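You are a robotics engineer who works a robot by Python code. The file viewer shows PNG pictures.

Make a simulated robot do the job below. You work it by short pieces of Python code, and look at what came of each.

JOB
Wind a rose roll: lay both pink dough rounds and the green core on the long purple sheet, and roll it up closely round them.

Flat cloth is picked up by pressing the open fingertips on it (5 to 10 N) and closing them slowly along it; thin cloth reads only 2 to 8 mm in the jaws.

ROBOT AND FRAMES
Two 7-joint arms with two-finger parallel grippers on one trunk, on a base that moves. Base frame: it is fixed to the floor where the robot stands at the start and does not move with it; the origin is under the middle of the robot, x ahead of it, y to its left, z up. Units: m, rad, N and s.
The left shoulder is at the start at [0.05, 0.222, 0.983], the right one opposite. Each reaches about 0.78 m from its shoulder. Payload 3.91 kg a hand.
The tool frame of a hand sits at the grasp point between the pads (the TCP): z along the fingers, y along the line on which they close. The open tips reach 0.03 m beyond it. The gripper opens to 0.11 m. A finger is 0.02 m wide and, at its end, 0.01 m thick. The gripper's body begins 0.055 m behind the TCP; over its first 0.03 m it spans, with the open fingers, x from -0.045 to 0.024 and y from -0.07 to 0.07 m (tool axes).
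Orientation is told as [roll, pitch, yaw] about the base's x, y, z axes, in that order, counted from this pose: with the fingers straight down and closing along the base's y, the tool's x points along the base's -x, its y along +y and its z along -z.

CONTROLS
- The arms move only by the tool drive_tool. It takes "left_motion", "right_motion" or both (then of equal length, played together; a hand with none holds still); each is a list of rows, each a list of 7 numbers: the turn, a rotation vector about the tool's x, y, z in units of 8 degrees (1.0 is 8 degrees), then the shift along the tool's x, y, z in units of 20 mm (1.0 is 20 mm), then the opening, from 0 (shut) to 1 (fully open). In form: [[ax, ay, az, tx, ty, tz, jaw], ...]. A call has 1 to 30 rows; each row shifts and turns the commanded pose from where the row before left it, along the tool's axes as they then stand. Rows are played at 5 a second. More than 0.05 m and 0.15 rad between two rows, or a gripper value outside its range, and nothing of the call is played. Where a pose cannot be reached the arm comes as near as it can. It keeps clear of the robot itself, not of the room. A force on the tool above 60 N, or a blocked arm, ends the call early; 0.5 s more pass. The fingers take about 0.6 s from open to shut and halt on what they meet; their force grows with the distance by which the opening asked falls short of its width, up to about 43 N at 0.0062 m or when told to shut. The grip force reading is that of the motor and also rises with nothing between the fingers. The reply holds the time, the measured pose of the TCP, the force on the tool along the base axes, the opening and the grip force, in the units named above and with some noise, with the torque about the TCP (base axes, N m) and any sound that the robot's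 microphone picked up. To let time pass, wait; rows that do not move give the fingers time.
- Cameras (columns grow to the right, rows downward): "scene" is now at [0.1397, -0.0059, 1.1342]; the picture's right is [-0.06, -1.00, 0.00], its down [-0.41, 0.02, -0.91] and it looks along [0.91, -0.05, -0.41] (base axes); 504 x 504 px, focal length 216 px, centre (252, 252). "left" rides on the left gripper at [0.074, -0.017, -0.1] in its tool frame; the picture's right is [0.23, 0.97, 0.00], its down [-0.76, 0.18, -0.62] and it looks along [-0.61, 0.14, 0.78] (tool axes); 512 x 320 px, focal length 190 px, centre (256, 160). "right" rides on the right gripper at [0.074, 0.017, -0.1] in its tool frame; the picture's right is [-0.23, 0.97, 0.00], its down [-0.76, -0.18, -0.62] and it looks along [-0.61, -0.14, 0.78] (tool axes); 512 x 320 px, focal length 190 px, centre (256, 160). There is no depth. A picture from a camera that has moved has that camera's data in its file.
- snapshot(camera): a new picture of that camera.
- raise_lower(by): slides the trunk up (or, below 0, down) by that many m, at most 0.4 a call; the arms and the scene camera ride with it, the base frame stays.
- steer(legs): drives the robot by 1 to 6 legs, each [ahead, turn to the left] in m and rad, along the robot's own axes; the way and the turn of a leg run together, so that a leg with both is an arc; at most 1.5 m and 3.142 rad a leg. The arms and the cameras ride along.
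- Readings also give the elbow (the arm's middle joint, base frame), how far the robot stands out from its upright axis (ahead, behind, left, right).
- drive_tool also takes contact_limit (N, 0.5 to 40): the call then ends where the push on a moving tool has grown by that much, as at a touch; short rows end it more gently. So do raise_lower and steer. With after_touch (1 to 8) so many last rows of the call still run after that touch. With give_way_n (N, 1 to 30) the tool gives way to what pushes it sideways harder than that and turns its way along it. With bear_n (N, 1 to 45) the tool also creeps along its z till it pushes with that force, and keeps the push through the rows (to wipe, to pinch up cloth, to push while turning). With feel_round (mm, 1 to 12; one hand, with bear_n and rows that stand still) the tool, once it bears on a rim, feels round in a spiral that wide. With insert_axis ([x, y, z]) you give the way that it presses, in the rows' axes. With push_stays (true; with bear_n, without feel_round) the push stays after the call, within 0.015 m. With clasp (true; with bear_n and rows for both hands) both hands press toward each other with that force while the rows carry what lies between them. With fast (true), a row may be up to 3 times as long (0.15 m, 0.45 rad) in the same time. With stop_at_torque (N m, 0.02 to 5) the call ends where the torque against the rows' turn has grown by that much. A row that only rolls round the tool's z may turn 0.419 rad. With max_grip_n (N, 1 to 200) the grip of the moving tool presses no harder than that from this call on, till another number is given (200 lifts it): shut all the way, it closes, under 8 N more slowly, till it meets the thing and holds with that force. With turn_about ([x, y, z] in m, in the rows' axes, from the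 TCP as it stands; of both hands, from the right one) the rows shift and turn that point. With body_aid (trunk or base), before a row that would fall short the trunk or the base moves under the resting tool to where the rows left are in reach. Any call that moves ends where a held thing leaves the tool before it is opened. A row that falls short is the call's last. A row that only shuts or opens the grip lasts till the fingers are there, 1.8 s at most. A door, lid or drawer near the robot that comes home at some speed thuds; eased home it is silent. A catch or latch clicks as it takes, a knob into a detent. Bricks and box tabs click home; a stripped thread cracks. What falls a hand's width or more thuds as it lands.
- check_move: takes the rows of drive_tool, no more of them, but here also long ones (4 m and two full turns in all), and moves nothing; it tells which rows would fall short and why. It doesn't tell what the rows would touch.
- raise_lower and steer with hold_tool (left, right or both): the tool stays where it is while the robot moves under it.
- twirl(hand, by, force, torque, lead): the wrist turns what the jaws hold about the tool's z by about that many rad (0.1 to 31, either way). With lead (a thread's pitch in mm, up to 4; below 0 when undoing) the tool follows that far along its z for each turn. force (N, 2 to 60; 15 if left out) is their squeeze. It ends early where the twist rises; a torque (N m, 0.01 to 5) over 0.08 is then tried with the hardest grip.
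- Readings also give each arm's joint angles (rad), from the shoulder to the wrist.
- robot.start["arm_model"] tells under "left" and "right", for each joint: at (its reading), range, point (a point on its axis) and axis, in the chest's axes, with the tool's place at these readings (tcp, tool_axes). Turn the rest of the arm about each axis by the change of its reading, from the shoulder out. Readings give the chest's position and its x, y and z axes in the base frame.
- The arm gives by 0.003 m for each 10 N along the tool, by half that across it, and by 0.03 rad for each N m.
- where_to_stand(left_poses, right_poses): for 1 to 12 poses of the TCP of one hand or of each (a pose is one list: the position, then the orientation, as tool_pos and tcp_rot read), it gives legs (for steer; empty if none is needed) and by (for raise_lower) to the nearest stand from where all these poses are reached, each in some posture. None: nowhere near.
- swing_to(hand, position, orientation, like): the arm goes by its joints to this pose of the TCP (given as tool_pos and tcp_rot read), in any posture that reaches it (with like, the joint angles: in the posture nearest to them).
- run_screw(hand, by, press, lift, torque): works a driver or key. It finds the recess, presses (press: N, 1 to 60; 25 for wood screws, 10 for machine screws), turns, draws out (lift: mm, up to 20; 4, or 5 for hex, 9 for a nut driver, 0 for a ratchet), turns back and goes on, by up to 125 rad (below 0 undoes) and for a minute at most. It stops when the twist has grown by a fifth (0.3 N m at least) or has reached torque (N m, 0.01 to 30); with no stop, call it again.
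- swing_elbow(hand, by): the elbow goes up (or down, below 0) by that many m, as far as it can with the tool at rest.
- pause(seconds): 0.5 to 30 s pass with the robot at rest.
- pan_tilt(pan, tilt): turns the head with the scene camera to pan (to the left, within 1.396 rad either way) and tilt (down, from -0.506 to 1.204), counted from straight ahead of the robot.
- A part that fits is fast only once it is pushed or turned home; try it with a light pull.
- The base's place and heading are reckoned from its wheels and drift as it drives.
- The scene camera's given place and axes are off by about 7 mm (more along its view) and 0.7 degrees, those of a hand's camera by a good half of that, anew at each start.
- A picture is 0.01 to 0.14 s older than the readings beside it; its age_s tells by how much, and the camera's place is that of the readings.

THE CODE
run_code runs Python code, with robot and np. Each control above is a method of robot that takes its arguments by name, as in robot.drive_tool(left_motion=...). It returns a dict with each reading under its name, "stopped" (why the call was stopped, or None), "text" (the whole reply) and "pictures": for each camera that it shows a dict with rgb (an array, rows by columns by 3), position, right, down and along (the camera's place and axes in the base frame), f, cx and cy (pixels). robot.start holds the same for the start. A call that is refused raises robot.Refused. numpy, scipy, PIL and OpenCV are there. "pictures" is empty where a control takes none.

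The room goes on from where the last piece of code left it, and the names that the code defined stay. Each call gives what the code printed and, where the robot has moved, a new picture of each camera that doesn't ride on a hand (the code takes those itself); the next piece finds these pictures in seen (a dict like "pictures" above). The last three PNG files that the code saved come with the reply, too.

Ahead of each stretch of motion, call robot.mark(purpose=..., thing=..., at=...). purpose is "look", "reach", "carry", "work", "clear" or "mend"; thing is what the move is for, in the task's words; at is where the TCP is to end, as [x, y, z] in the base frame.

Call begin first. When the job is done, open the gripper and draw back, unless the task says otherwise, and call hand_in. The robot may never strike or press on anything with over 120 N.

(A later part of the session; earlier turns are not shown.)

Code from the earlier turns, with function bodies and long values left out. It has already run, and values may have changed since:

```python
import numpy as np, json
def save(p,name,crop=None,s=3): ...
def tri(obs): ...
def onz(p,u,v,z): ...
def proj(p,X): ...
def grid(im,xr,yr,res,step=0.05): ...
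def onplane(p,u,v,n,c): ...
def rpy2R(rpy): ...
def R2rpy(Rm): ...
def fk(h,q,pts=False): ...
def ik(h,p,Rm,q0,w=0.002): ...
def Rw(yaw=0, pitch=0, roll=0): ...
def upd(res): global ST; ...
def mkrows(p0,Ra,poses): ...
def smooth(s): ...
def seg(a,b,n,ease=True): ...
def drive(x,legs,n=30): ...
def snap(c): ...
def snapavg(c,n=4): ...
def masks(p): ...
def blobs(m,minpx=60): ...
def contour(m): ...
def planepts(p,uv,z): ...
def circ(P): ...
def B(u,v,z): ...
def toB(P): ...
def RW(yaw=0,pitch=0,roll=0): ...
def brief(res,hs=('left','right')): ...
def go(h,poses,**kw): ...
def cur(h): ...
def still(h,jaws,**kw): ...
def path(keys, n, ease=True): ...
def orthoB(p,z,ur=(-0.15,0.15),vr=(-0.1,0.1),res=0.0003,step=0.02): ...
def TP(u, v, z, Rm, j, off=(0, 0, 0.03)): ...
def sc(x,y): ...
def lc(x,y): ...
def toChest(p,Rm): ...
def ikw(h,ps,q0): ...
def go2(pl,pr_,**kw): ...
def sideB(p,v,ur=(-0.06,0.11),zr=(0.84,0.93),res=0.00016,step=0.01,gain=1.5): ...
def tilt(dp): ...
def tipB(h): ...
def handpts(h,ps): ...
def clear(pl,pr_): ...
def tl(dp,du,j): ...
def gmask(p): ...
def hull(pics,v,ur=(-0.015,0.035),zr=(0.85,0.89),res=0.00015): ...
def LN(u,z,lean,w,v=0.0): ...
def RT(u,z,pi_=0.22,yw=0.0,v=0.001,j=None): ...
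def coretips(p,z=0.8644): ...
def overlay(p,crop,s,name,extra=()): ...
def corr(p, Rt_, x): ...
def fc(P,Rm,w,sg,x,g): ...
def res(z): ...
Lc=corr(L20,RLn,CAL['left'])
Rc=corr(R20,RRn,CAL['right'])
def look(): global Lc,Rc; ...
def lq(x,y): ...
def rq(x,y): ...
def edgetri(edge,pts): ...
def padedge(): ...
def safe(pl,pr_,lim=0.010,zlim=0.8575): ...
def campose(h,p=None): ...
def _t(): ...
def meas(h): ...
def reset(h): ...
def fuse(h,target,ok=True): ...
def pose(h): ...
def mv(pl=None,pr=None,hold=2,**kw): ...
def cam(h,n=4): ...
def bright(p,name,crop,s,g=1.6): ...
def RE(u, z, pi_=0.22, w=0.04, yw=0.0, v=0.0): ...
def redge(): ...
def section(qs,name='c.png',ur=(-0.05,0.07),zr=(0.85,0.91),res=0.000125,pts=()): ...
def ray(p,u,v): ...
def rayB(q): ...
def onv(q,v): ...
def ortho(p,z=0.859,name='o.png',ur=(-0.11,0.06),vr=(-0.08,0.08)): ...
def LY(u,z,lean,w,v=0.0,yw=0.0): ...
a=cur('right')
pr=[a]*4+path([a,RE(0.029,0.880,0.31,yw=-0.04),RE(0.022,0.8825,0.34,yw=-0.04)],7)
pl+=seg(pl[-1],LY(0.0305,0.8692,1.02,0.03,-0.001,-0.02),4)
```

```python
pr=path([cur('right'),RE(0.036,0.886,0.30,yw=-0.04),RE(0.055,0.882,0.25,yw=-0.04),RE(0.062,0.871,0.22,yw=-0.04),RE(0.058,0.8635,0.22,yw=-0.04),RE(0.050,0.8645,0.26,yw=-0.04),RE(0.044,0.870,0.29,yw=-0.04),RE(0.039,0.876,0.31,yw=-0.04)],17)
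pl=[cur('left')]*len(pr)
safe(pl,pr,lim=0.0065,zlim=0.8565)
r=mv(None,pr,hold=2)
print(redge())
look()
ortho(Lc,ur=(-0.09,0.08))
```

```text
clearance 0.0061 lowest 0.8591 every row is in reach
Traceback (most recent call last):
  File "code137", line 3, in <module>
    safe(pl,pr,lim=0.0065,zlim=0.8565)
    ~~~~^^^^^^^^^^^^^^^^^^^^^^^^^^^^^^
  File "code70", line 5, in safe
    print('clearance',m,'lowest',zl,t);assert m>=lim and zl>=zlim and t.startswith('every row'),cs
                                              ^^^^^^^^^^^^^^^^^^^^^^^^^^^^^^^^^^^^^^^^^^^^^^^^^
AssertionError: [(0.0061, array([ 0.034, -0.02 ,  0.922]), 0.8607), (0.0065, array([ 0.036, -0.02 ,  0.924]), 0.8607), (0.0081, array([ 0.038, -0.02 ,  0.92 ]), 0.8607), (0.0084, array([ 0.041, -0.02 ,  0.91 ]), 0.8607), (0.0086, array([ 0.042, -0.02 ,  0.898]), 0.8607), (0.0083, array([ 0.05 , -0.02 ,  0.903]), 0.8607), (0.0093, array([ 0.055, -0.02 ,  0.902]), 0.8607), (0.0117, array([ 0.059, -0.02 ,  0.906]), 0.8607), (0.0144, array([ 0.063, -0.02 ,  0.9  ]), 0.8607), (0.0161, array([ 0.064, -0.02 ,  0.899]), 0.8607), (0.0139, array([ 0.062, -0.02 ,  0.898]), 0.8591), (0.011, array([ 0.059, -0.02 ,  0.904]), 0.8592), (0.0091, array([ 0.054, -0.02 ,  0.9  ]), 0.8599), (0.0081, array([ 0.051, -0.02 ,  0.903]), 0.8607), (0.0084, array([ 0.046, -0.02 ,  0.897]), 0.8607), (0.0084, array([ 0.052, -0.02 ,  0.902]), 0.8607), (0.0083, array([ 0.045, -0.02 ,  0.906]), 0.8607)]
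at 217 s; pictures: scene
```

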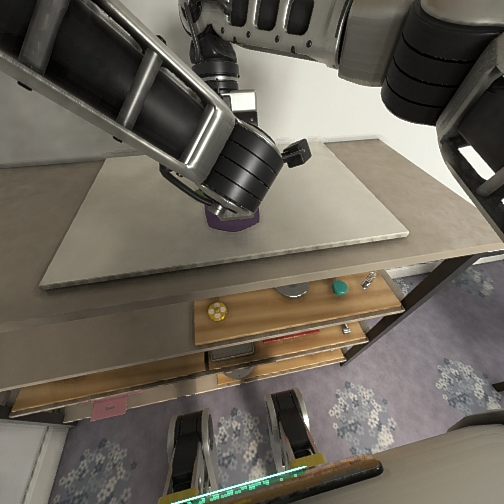

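```python
k=dict(yw=-0.04,v=-0.001)
pr=path([cur('right'),RE(0.036,0.886,0.30,**k),RE(0.055,0.882,0.25,**k),RE(0.062,0.871,0.22,**k),RE(0.058,0.8635,0.22,**k),RE(0.050,0.8645,0.26,**k),RE(0.044,0.870,0.29,**k),RE(0.039,0.876,0.31,**k)],17)
pl=[cur('left')]*len(pr)
safe(pl,pr,lim=0.006,zlim=0.8565)
r=mv(None,pr,hold=2)
print(redge())
look()
ortho(Lc,ur=(-0.09,0.08))
```

```text
clearance 0.0063 lowest 0.8591 every row is in reach
t 220.8 stopped None
left residual [-0.0002 -0.0009  0.    ]
left F [-0.56 -0.24  0.24] w 0.0301
right residual [-0.0003 -0.0006  0.0009]
right F [ 0.19 -0.12  0.  ] w 0.0399
pad edge [ 0.0303 -0.0017  0.8692] tipL [ 0.0382 -0.0018  0.882 ] tipR [ 0.0474 -0.0015  0.8735]
[ 0.0389 -0.0012  0.8763]
tips L [array([ 0.0355, -0.0597]), array([0.0346, 0.0696])] R [array([ 0.0327, -0.0605]), array([0.0239, 0.0657])]
at 221 s; pictures: scene, a.png, b.png, o.png
```

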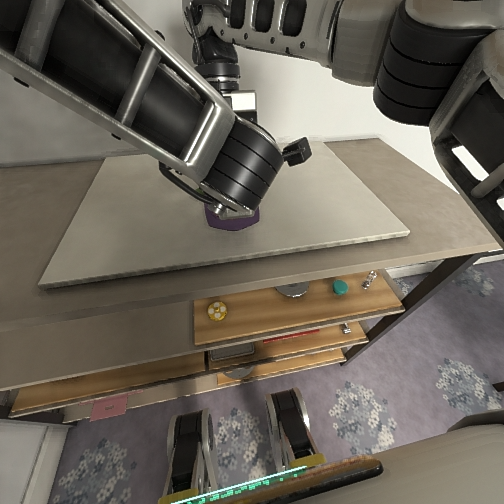

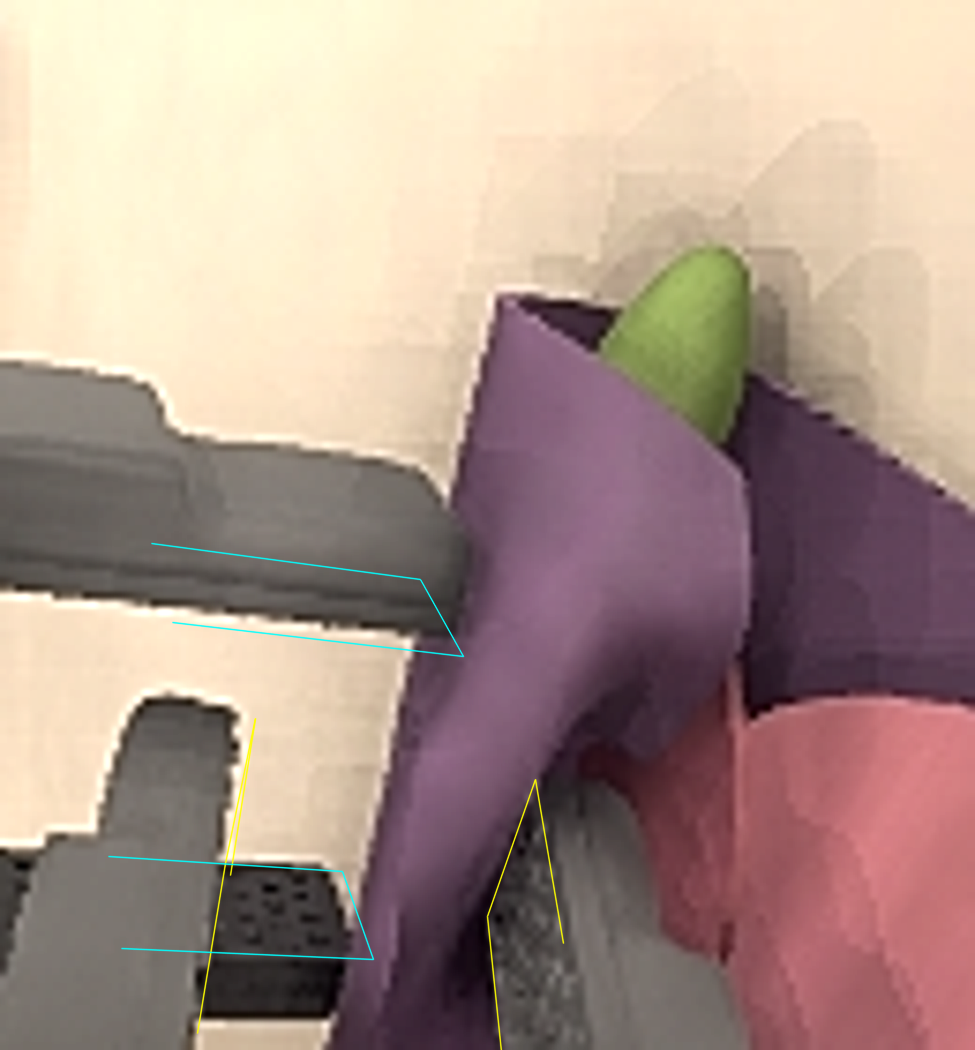

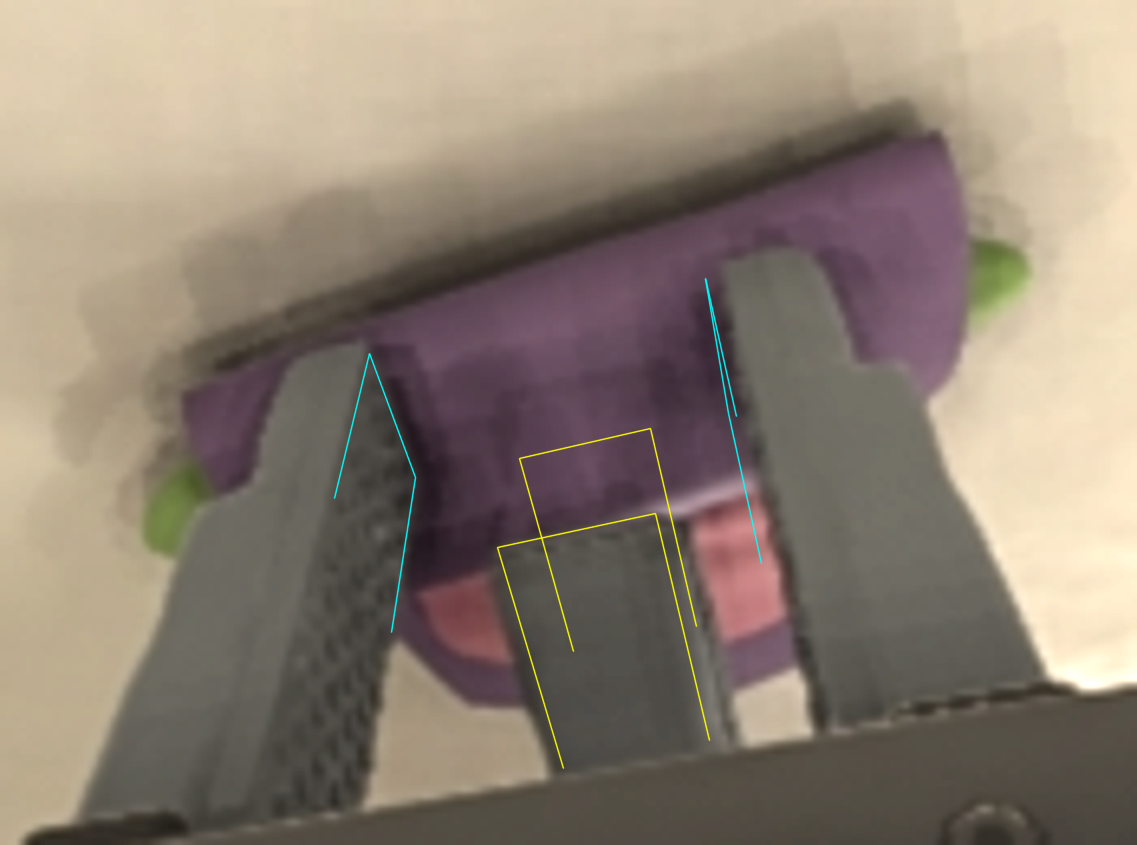

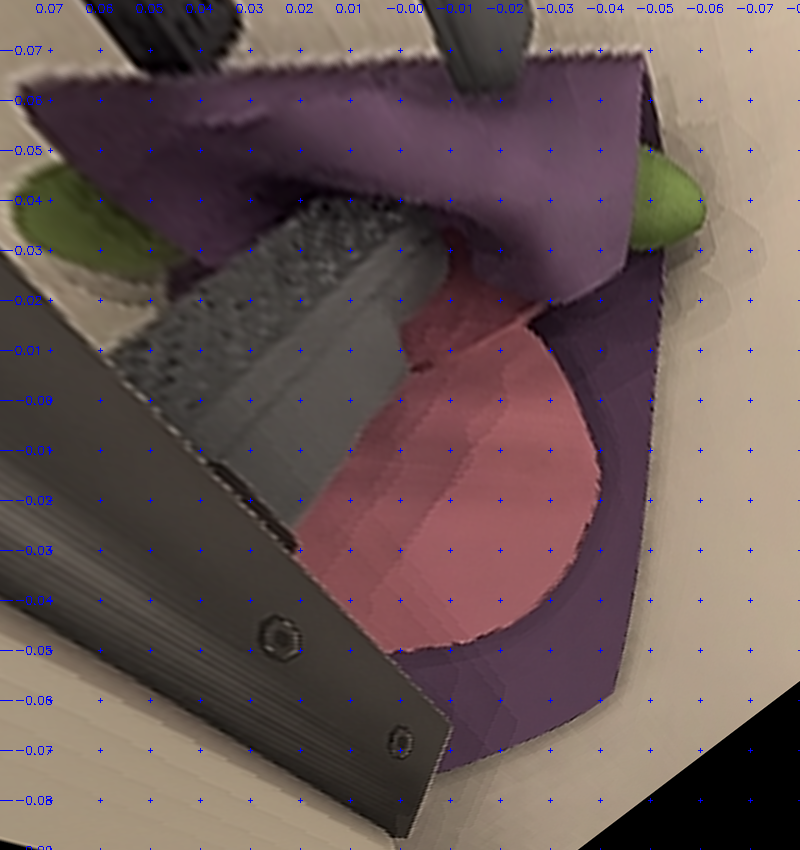

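```python
import inspect
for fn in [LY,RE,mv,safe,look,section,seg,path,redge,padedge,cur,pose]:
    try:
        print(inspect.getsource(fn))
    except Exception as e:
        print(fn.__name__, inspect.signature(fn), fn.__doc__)
look()
print(redge(), padedge())
```

```text
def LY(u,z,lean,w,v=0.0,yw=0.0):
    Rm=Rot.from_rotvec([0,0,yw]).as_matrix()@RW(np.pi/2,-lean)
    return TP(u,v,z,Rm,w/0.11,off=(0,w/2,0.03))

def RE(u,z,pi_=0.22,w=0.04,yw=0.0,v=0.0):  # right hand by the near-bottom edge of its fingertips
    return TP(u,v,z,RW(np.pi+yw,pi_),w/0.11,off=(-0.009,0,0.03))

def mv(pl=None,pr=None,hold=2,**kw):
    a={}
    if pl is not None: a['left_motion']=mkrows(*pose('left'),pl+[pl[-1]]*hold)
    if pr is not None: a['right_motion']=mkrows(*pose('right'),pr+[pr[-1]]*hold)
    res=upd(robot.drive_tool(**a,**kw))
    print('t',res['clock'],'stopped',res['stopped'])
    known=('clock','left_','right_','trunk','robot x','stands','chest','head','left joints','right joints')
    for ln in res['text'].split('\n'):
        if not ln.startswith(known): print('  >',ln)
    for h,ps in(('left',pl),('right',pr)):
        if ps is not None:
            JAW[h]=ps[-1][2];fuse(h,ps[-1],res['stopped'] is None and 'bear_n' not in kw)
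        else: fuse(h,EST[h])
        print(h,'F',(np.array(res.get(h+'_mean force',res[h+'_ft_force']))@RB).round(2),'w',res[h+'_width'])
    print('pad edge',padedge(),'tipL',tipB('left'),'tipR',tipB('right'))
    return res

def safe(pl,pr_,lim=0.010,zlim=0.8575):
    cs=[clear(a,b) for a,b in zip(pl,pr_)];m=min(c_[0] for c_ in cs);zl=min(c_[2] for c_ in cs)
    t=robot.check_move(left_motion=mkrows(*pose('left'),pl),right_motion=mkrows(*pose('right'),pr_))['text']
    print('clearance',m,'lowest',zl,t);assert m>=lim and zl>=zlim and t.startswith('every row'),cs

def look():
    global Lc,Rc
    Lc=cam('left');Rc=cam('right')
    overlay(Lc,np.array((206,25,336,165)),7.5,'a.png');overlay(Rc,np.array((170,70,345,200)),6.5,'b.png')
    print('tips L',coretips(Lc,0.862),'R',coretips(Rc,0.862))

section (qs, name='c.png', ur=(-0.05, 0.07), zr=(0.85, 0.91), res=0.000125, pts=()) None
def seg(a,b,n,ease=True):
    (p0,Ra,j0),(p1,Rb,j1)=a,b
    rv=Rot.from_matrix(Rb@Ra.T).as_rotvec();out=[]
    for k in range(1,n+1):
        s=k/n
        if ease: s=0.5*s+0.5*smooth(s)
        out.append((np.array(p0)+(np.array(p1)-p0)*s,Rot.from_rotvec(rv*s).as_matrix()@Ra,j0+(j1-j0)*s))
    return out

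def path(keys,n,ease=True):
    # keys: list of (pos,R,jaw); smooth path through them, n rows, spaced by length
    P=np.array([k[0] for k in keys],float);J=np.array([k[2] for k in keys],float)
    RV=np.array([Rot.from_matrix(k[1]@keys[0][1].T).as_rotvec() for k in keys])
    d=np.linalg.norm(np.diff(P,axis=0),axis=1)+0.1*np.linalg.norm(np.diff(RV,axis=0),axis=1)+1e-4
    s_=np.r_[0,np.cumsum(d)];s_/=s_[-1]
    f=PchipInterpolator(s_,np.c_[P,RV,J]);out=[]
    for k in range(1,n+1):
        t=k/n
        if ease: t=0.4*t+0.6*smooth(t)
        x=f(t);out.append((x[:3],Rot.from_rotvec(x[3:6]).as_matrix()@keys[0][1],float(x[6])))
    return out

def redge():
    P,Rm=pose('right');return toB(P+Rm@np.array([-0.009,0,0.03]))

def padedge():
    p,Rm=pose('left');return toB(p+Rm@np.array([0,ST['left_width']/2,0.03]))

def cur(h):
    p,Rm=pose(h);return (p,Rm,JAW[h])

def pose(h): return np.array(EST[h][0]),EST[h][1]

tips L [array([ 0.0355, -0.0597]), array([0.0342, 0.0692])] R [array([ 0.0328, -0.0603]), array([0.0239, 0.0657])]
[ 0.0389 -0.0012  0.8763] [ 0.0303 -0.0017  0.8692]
at 221 s; pictures: a.png, b.png
```

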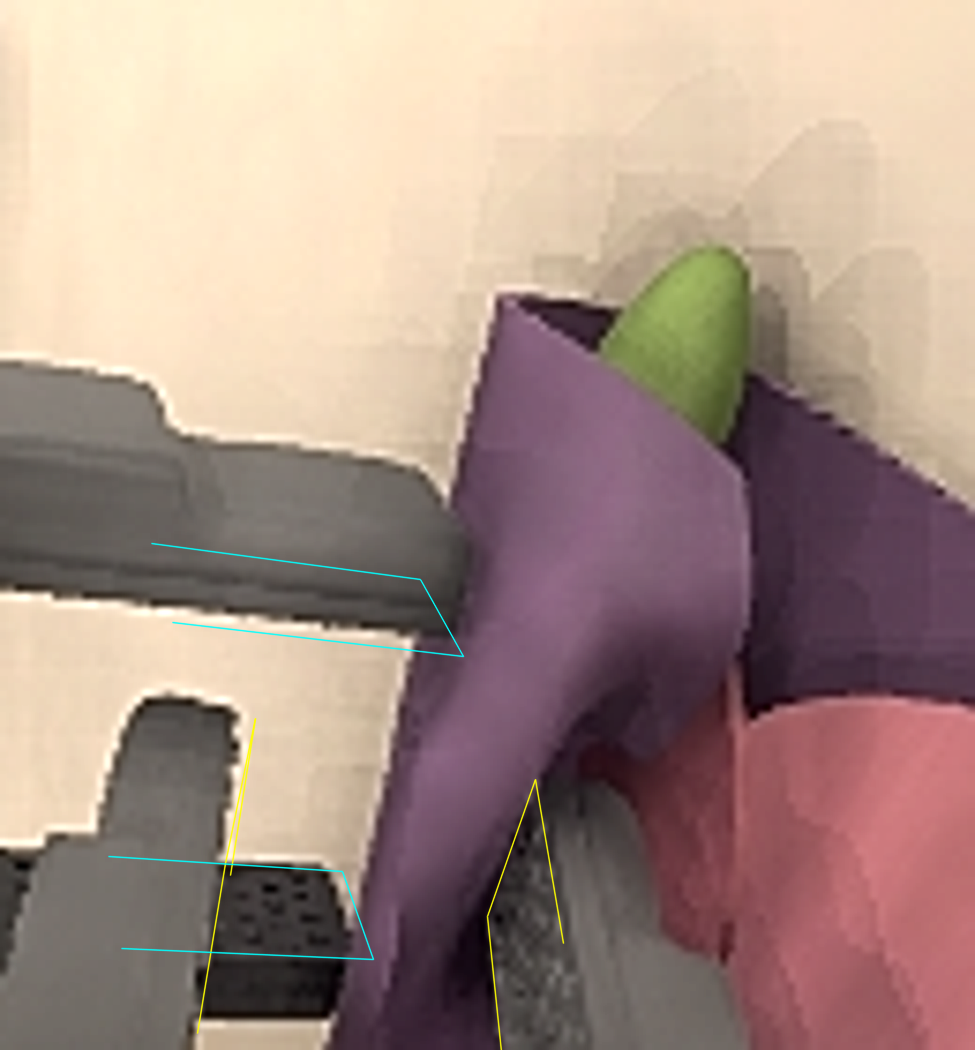

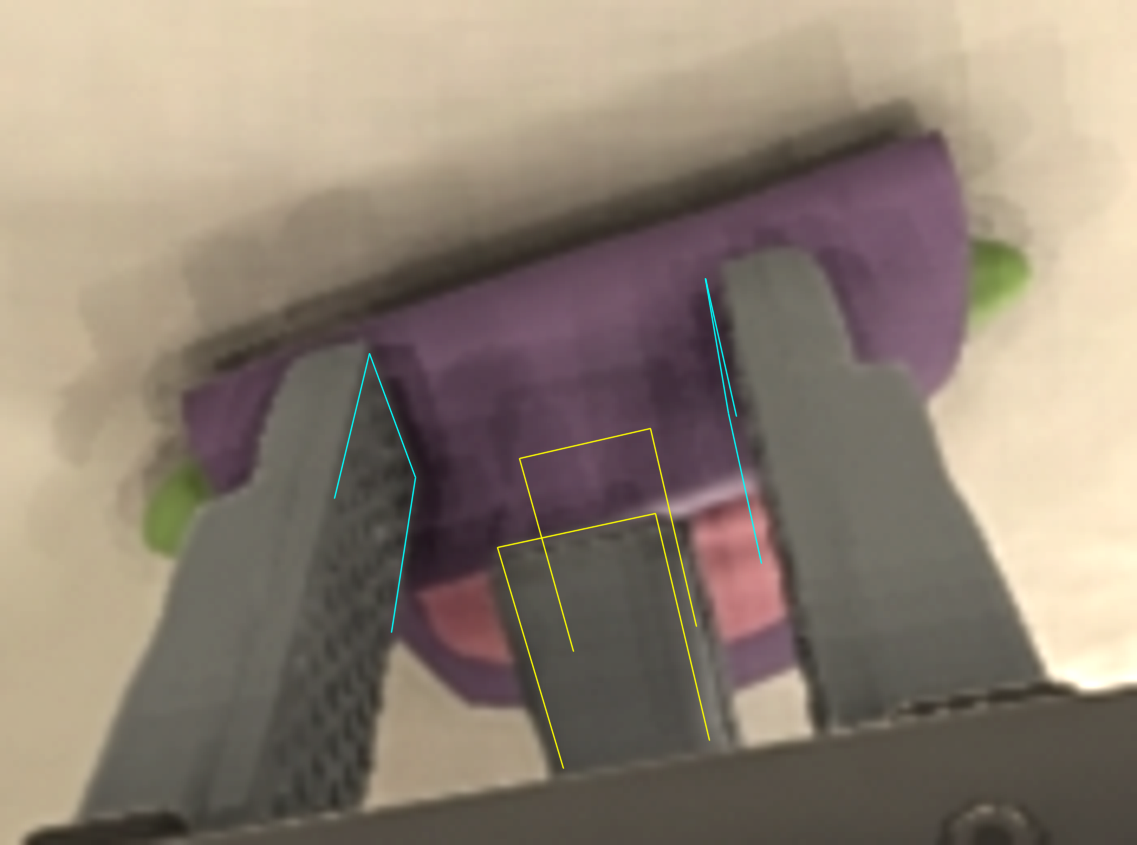

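```python
from PIL import Image
Image.fromarray(np.clip(Lc['rgb'],0,255).astype(np.uint8)).resize((1280,800),Image.BICUBIC).save('l.png')
Image.fromarray(np.clip(Rc['rgb'],0,255).astype(np.uint8)).resize((1280,800),Image.BICUBIC).save('r.png')
s=robot.snapshot(camera='scene')['pictures']['scene']
Image.fromarray(s['rgb']).resize((1008,1008),Image.BICUBIC).save('s.png')
print(toB(Lc['position']),toB(Rc['position']))
```

```text
[-0.0682 -0.0762  0.9673] [ 0.1545 -0.0218  0.976 ]
at 221 s; pictures: l.png, r.png, s.png
```

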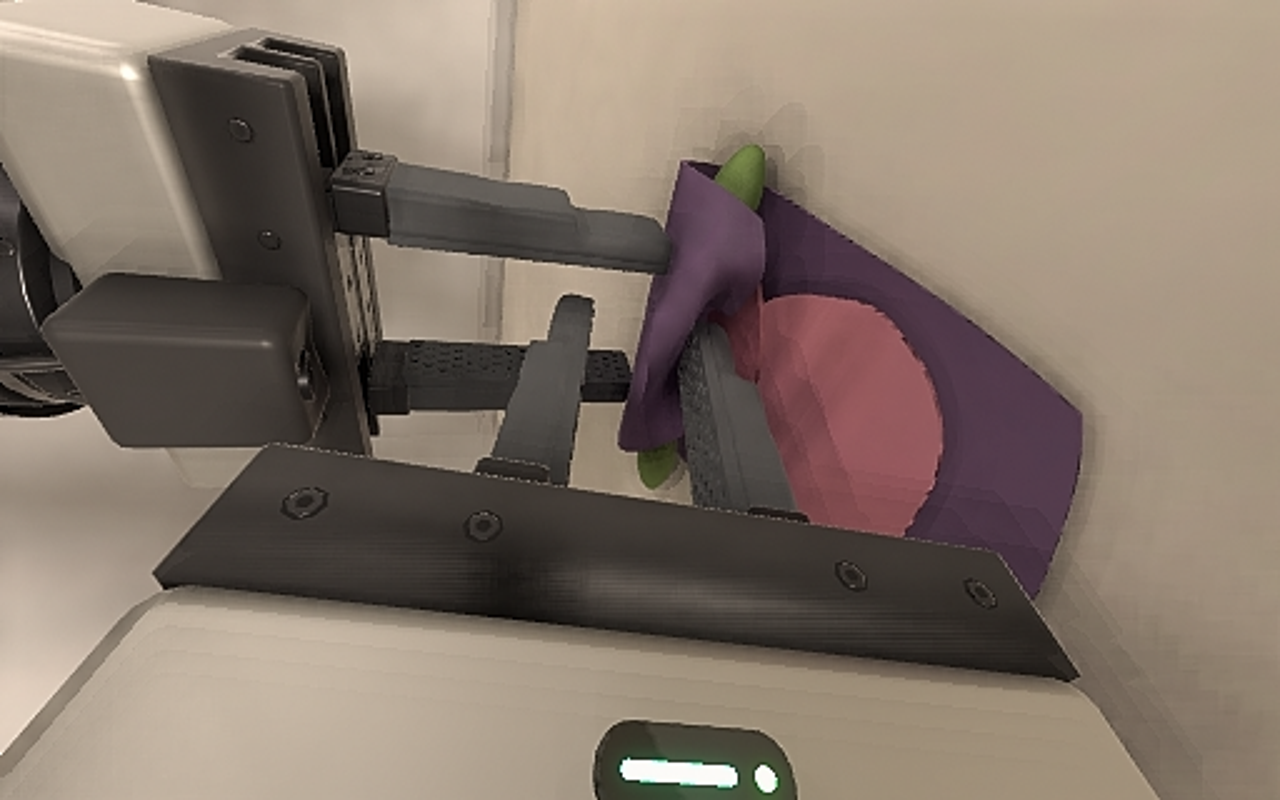

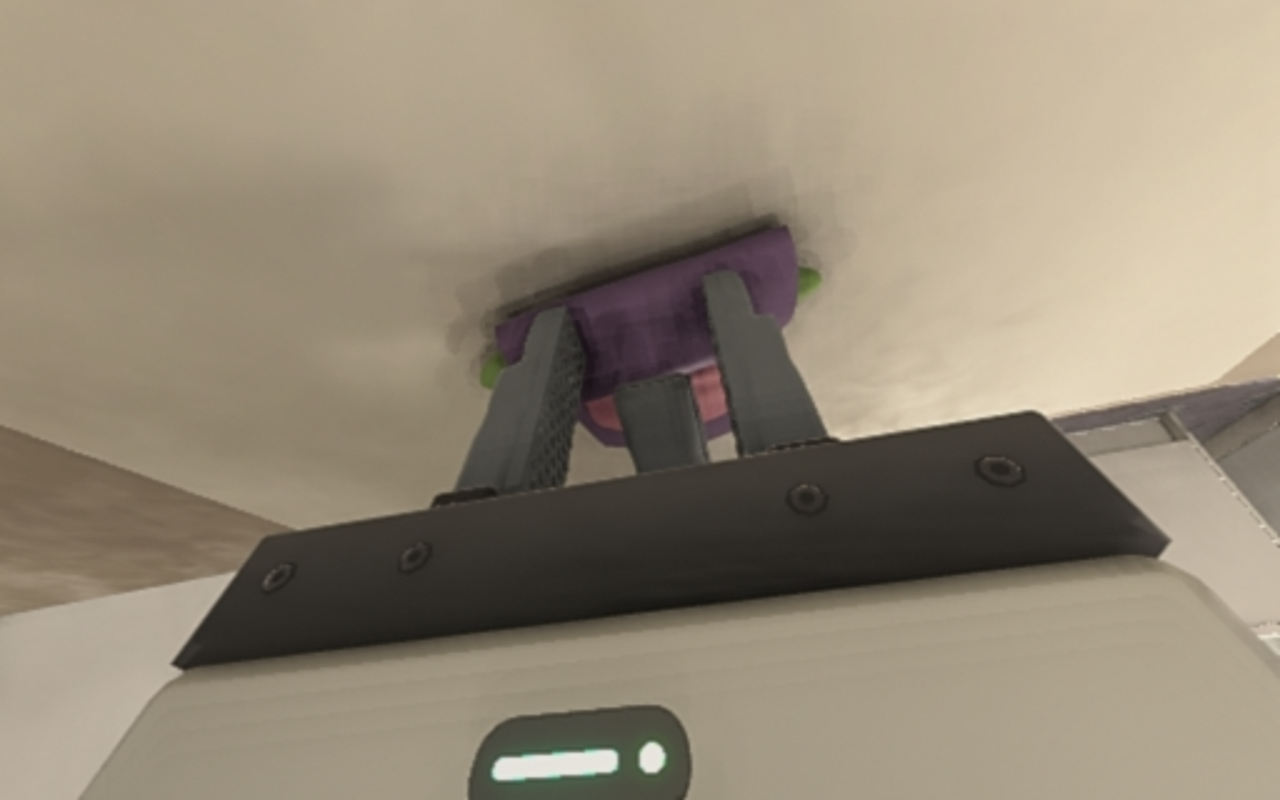

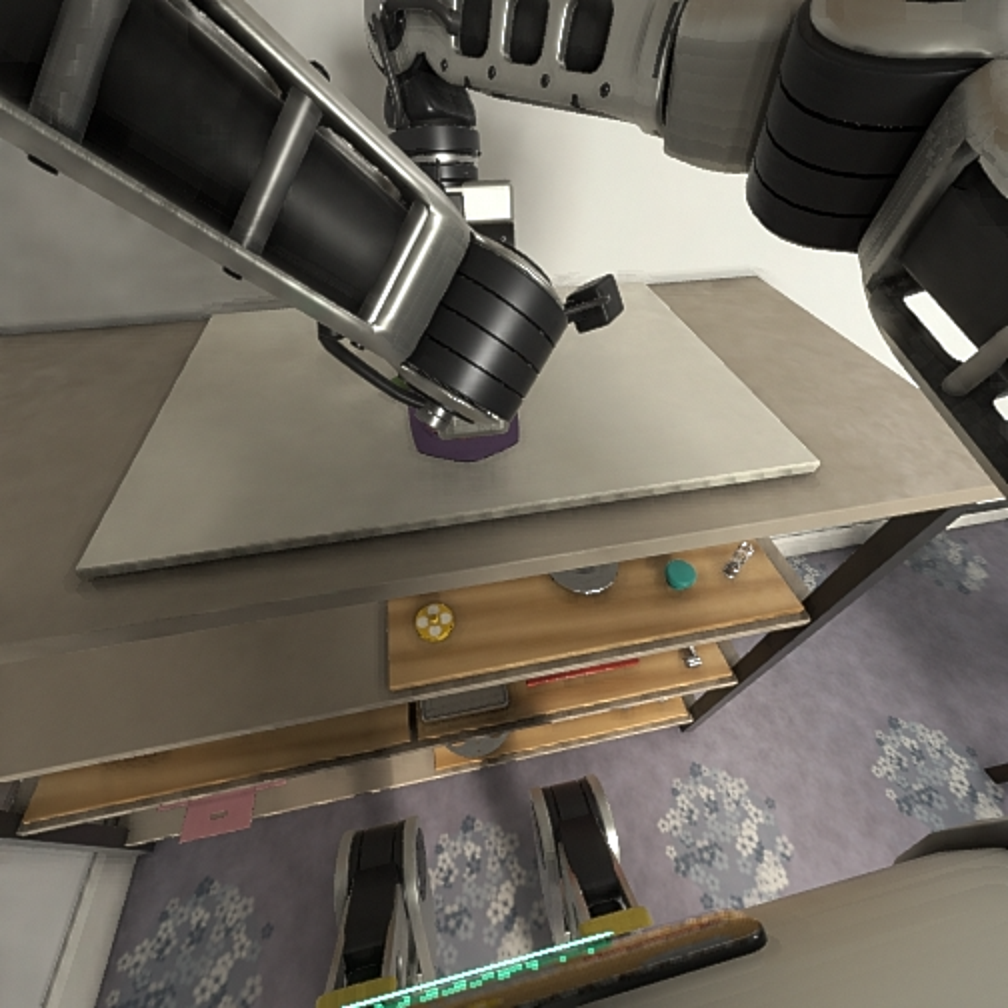

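```python
robot.mark(purpose='work',thing='purple sheet',at=[float(x) for x in RE(0.028,0.879,0.32,0.04,-0.04,-0.001)[0]])
pr=path([cur('right'),RE(0.034,0.878,0.32,0.04,-0.04,-0.001),RE(0.028,0.879,0.32,0.04,-0.04,-0.001)],6)
pl=[LY(u,0.8692,1.02,0.03,-0.0015,-0.02) for u in (0.0303,0.0303,0.0300,0.0290,0.0275,0.0265)]
safe(pl,pr,lim=0.006,zlim=0.8565)
mv(pl,pr)
look();print(redge())
```

```text
clearance 0.0093 lowest 0.8607 every row is in reach
t 222.5 stopped None
left residual [-0.0005  0.0002  0.0012]
left F [-0.48  0.19 -0.33] w 0.0301
right residual [ 0.0006 -0.      0.    ]
right F [-0.17  0.02  0.27] w 0.0399
pad edge [ 0.0263 -0.0014  0.8695] tipL [ 0.0342 -0.0016  0.8823] tipR [ 0.0367 -0.0014  0.8762]
tips L [array([ 0.0345, -0.0594]), array([0.0357, 0.0702])] R [array([ 0.0337, -0.061 ]), array([0.0229, 0.0654])]
[ 0.0282 -0.001   0.879 ]
at 223 s; pictures: scene, a.png, b.png
```

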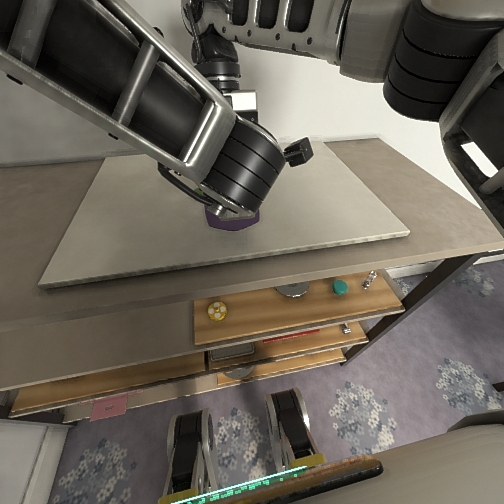

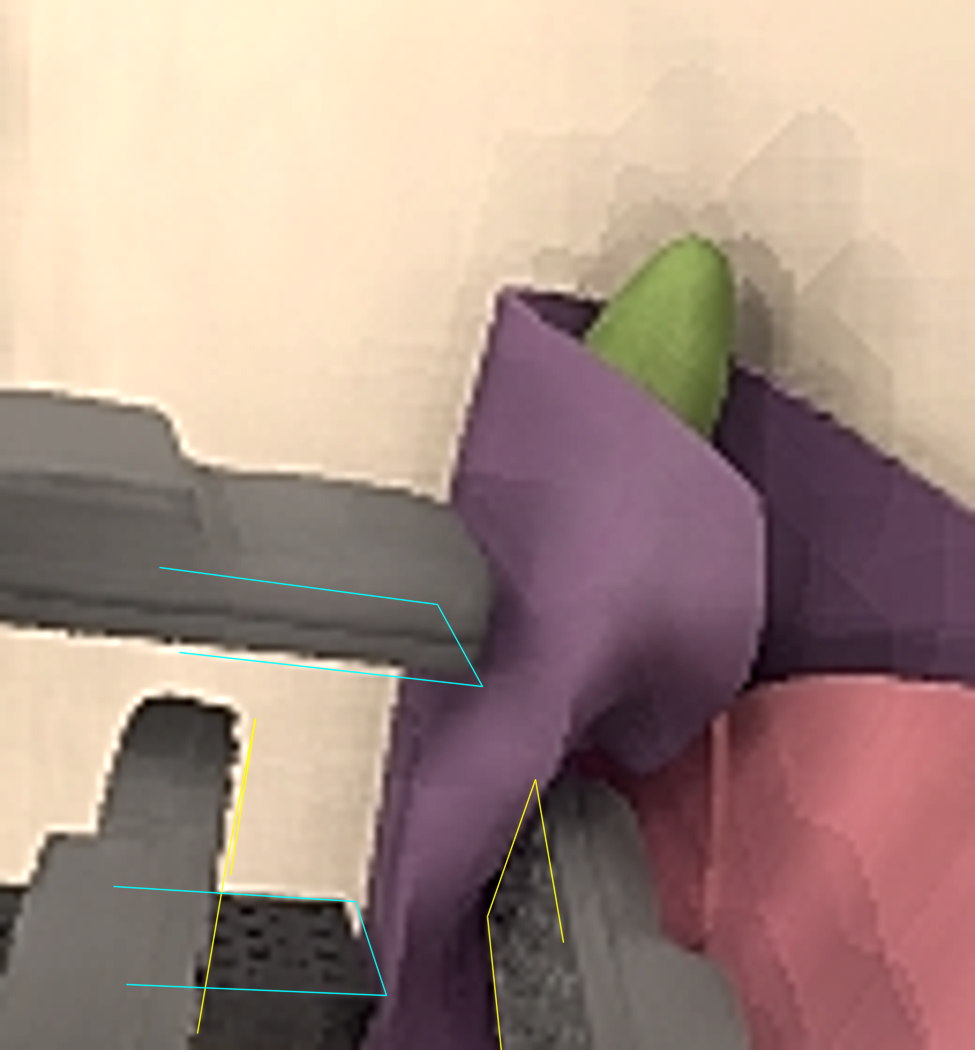

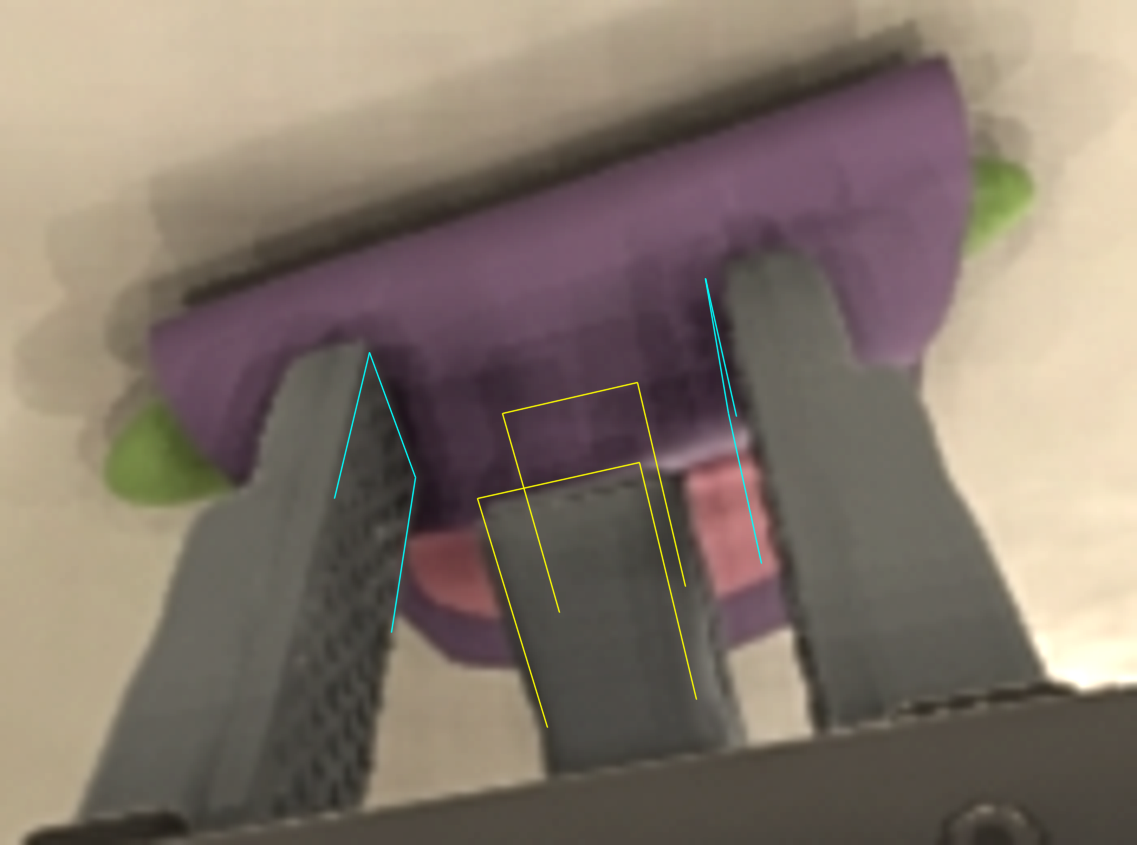

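```python
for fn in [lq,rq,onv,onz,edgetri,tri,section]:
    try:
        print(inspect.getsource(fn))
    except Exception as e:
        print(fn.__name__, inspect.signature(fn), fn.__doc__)
for nm,xy in dict(corner=(505,287),mid=(640,380),front=(762,500),edge_back=(600,298),floor=(738,362)).items():
    print(nm,onv(lq(*xy),-0.049))
for nm,xy in dict(a=(940,58),b=(968,130),c=(965,260),d=(925,345),e=(900,362)).items():
    print(nm,onv(rq(*xy),-0.049))
for nm,xy in dict(a=(152,330),b=(160,390),c=(240,485)).items():
    print(nm,onv(rq(*xy),0.049))
```

```text
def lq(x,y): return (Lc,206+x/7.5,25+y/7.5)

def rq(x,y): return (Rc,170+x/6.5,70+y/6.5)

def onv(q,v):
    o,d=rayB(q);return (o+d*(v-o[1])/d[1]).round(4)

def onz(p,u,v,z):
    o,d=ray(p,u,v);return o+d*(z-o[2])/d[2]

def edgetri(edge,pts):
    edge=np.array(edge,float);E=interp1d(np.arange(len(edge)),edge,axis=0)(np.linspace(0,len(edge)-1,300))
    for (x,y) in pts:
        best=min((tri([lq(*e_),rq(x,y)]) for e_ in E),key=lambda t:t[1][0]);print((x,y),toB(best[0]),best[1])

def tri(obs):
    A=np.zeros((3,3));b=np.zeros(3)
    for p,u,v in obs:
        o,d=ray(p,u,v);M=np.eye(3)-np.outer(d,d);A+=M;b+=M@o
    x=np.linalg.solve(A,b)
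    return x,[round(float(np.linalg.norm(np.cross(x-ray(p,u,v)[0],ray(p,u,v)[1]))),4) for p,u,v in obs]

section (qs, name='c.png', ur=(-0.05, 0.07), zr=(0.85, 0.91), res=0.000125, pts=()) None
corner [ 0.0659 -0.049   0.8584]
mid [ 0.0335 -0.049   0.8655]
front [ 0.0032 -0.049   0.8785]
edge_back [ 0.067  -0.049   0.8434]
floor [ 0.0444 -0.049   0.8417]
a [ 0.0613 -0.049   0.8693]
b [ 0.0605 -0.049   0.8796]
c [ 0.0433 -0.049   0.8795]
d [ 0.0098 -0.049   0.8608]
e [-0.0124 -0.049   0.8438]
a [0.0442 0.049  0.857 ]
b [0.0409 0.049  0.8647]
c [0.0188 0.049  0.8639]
at 223 s; pictures: none, as the robot has not moved
```

```python
edgetri([(600,298),(505,287),(570,330),(640,385),(710,440),(762,500),(765,640),(660,770)],[(940,58),(958,90),(968,130),(970,200),(962,270),(945,315),(925,345),(900,362)])
section([(lq(505,287),(255,0,0)),(lq(450,500),(255,0,0)),(lq(395,700),(255,100,0)),(lq(365,1000),(255,150,0)),(lq(762,520),(0,0,255)),(lq(765,640),(0,0,255)),(lq(660,770),(0,100,255)),(lq(560,750),(0,200,200)),(lq(490,880),(0,200,200)),
 (rq(550,200),(0,150,0)),(rq(600,478),(200,0,200)),(rq(700,458),(200,0,200)),(rq(440,535),(100,0,200))],ur=(-0.03,0.07))
```

```text
(940, 58) [ 0.0528 -0.0518  0.8582] [0.0, 0.0]
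(958, 90) [ 0.0533 -0.0518  0.8648] [0.0002, 0.0002]
(968, 130) [ 0.0515 -0.0519  0.8693] [0.0, 0.0]
(970, 200) [ 0.0437 -0.0518  0.8713] [0.0, 0.0]
(962, 270) [ 0.0335 -0.051   0.8715] [0.0, 0.0]
(945, 315) [ 0.0249 -0.0494  0.87  ] [0.0, 0.0]
(925, 345) [ 0.0179 -0.0474  0.8678] [0.0, 0.0]
(900, 362) [ 0.0135 -0.0445  0.8659] [0.0001, 0.0001]
at 223 s; pictures: c.png
```

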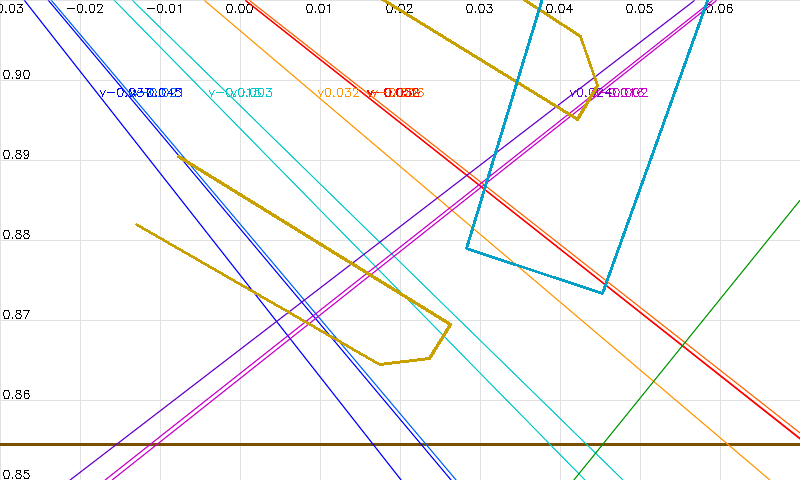

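```python
robot.mark(purpose='work',thing='purple sheet',at=[float(x) for x in RE(0.021,0.8755,0.32,0.04,-0.04,-0.001)[0]])
pr=path([cur('right'),RE(0.0275,0.8760,0.32,0.04,-0.04,-0.001),RE(0.021,0.8755,0.32,0.04,-0.04,-0.001)],6)
pl=[LY(u,0.8694,1.02,0.03,-0.0015,-0.02) for u in (0.0263,0.0258,0.0245,0.0225,0.0205,0.0195)]
safe(pl,pr,lim=0.006,zlim=0.8565)
mv(pl,pr,hold=3)
look();print(redge())
```

```text
clearance 0.0092 lowest 0.8609 every row is in reach
t 224.4 stopped None
left residual [0.0005 0.001  0.0004]
left F [ 0.31 -0.11  0.02] w 0.0301
right residual [ 0.0016 -0.0005  0.0004]
right F [0.38 0.07 0.48] w 0.0399
pad edge [ 0.0196 -0.0012  0.8695] tipL [ 0.0275 -0.0013  0.8823] tipR [ 0.03   -0.0015  0.8728]
tips L [array([ 0.0344, -0.0606]), array([0.0327, 0.0696])] R [array([ 0.0303, -0.0605]), array([0.0222, 0.0646])]
[ 0.0215 -0.0012  0.8756]
at 224 s; pictures: scene, a.png, b.png
```

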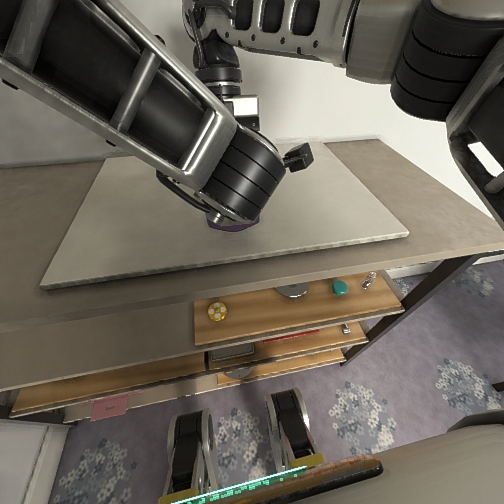

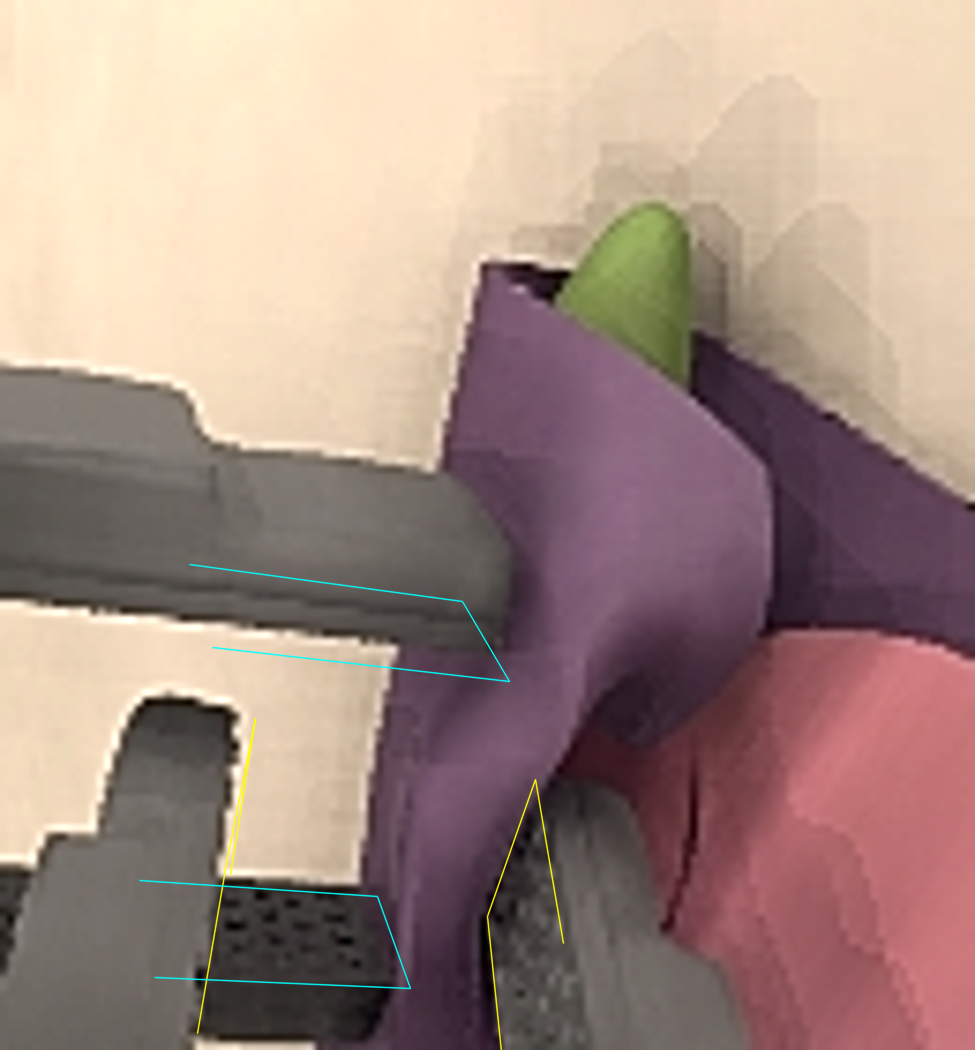

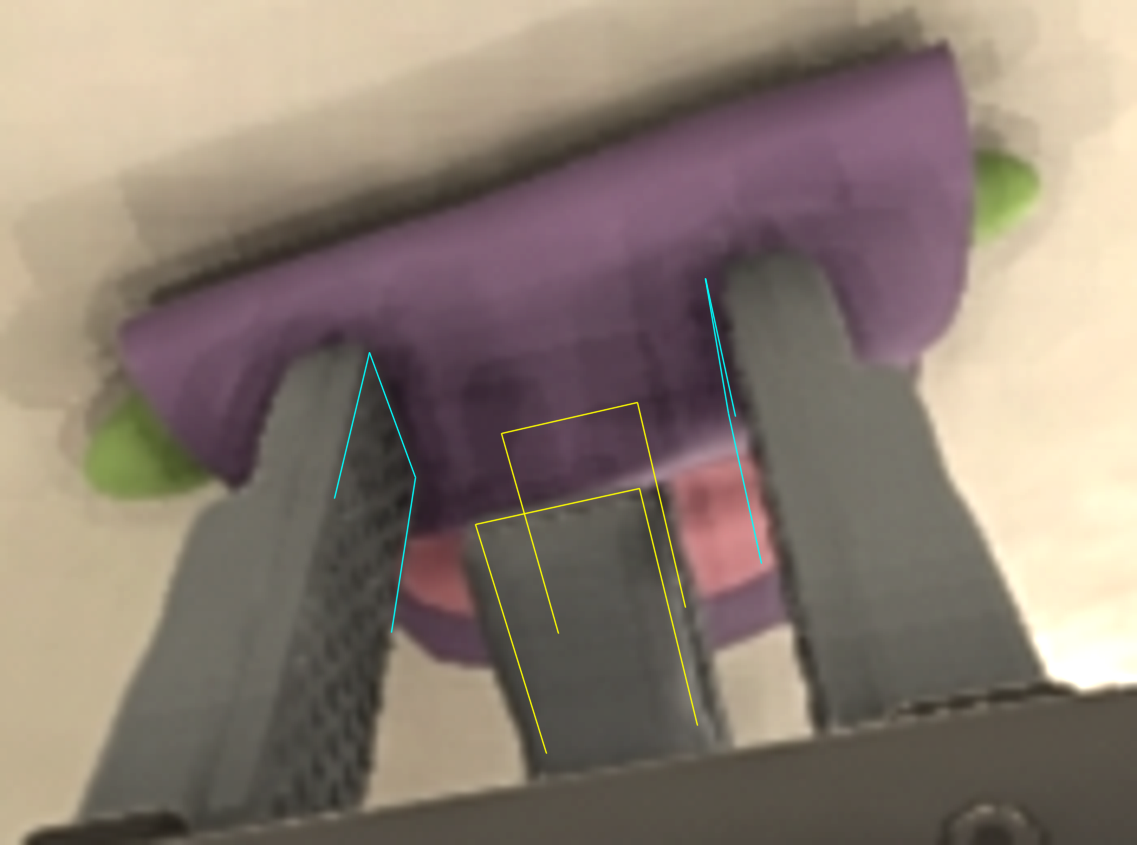

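```python
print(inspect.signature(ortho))
edgetri([(570,275),(483,264),(520,285),(560,305),(620,345),(690,395),(735,435),(768,472),(772,520),(765,630),(640,745)],[(947,43),(960,90),(970,150),(972,240),(958,310),(935,345),(900,365)])
section([(lq(483,264),(255,0,0)),(lq(442,465),(255,0,0)),(lq(385,700),(255,100,0)),(lq(362,870),(255,150,0)),(lq(770,500),(0,0,255)),(lq(765,630),(0,0,255)),(lq(640,745),(0,100,255)),(lq(600,725),(0,100,255)),(lq(560,755),(0,200,200)),(lq(485,900),(0,200,200)),
 (rq(550,170),(0,150,0)),(rq(560,497),(200,0,200)),(rq(700,455),(200,0,200)),(rq(440,535),(100,0,200))],ur=(-0.03,0.07))
ortho(Lc,z=0.858,name='o.png',ur=(-0.1,0.08),vr=(-0.08,0.08))
bright(Lc,'d.png',(255,85,325,155),14,2.2)
```

```text
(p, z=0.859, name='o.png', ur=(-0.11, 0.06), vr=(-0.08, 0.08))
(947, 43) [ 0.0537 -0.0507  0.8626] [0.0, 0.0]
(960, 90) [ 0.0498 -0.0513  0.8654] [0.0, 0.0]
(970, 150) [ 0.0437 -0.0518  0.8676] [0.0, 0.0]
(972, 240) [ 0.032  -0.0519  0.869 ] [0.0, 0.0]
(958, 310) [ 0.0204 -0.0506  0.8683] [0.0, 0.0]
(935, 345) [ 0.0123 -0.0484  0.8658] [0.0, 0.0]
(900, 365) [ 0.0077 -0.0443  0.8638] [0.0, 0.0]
at 224 s; pictures: c.png, o.png, d.png
```

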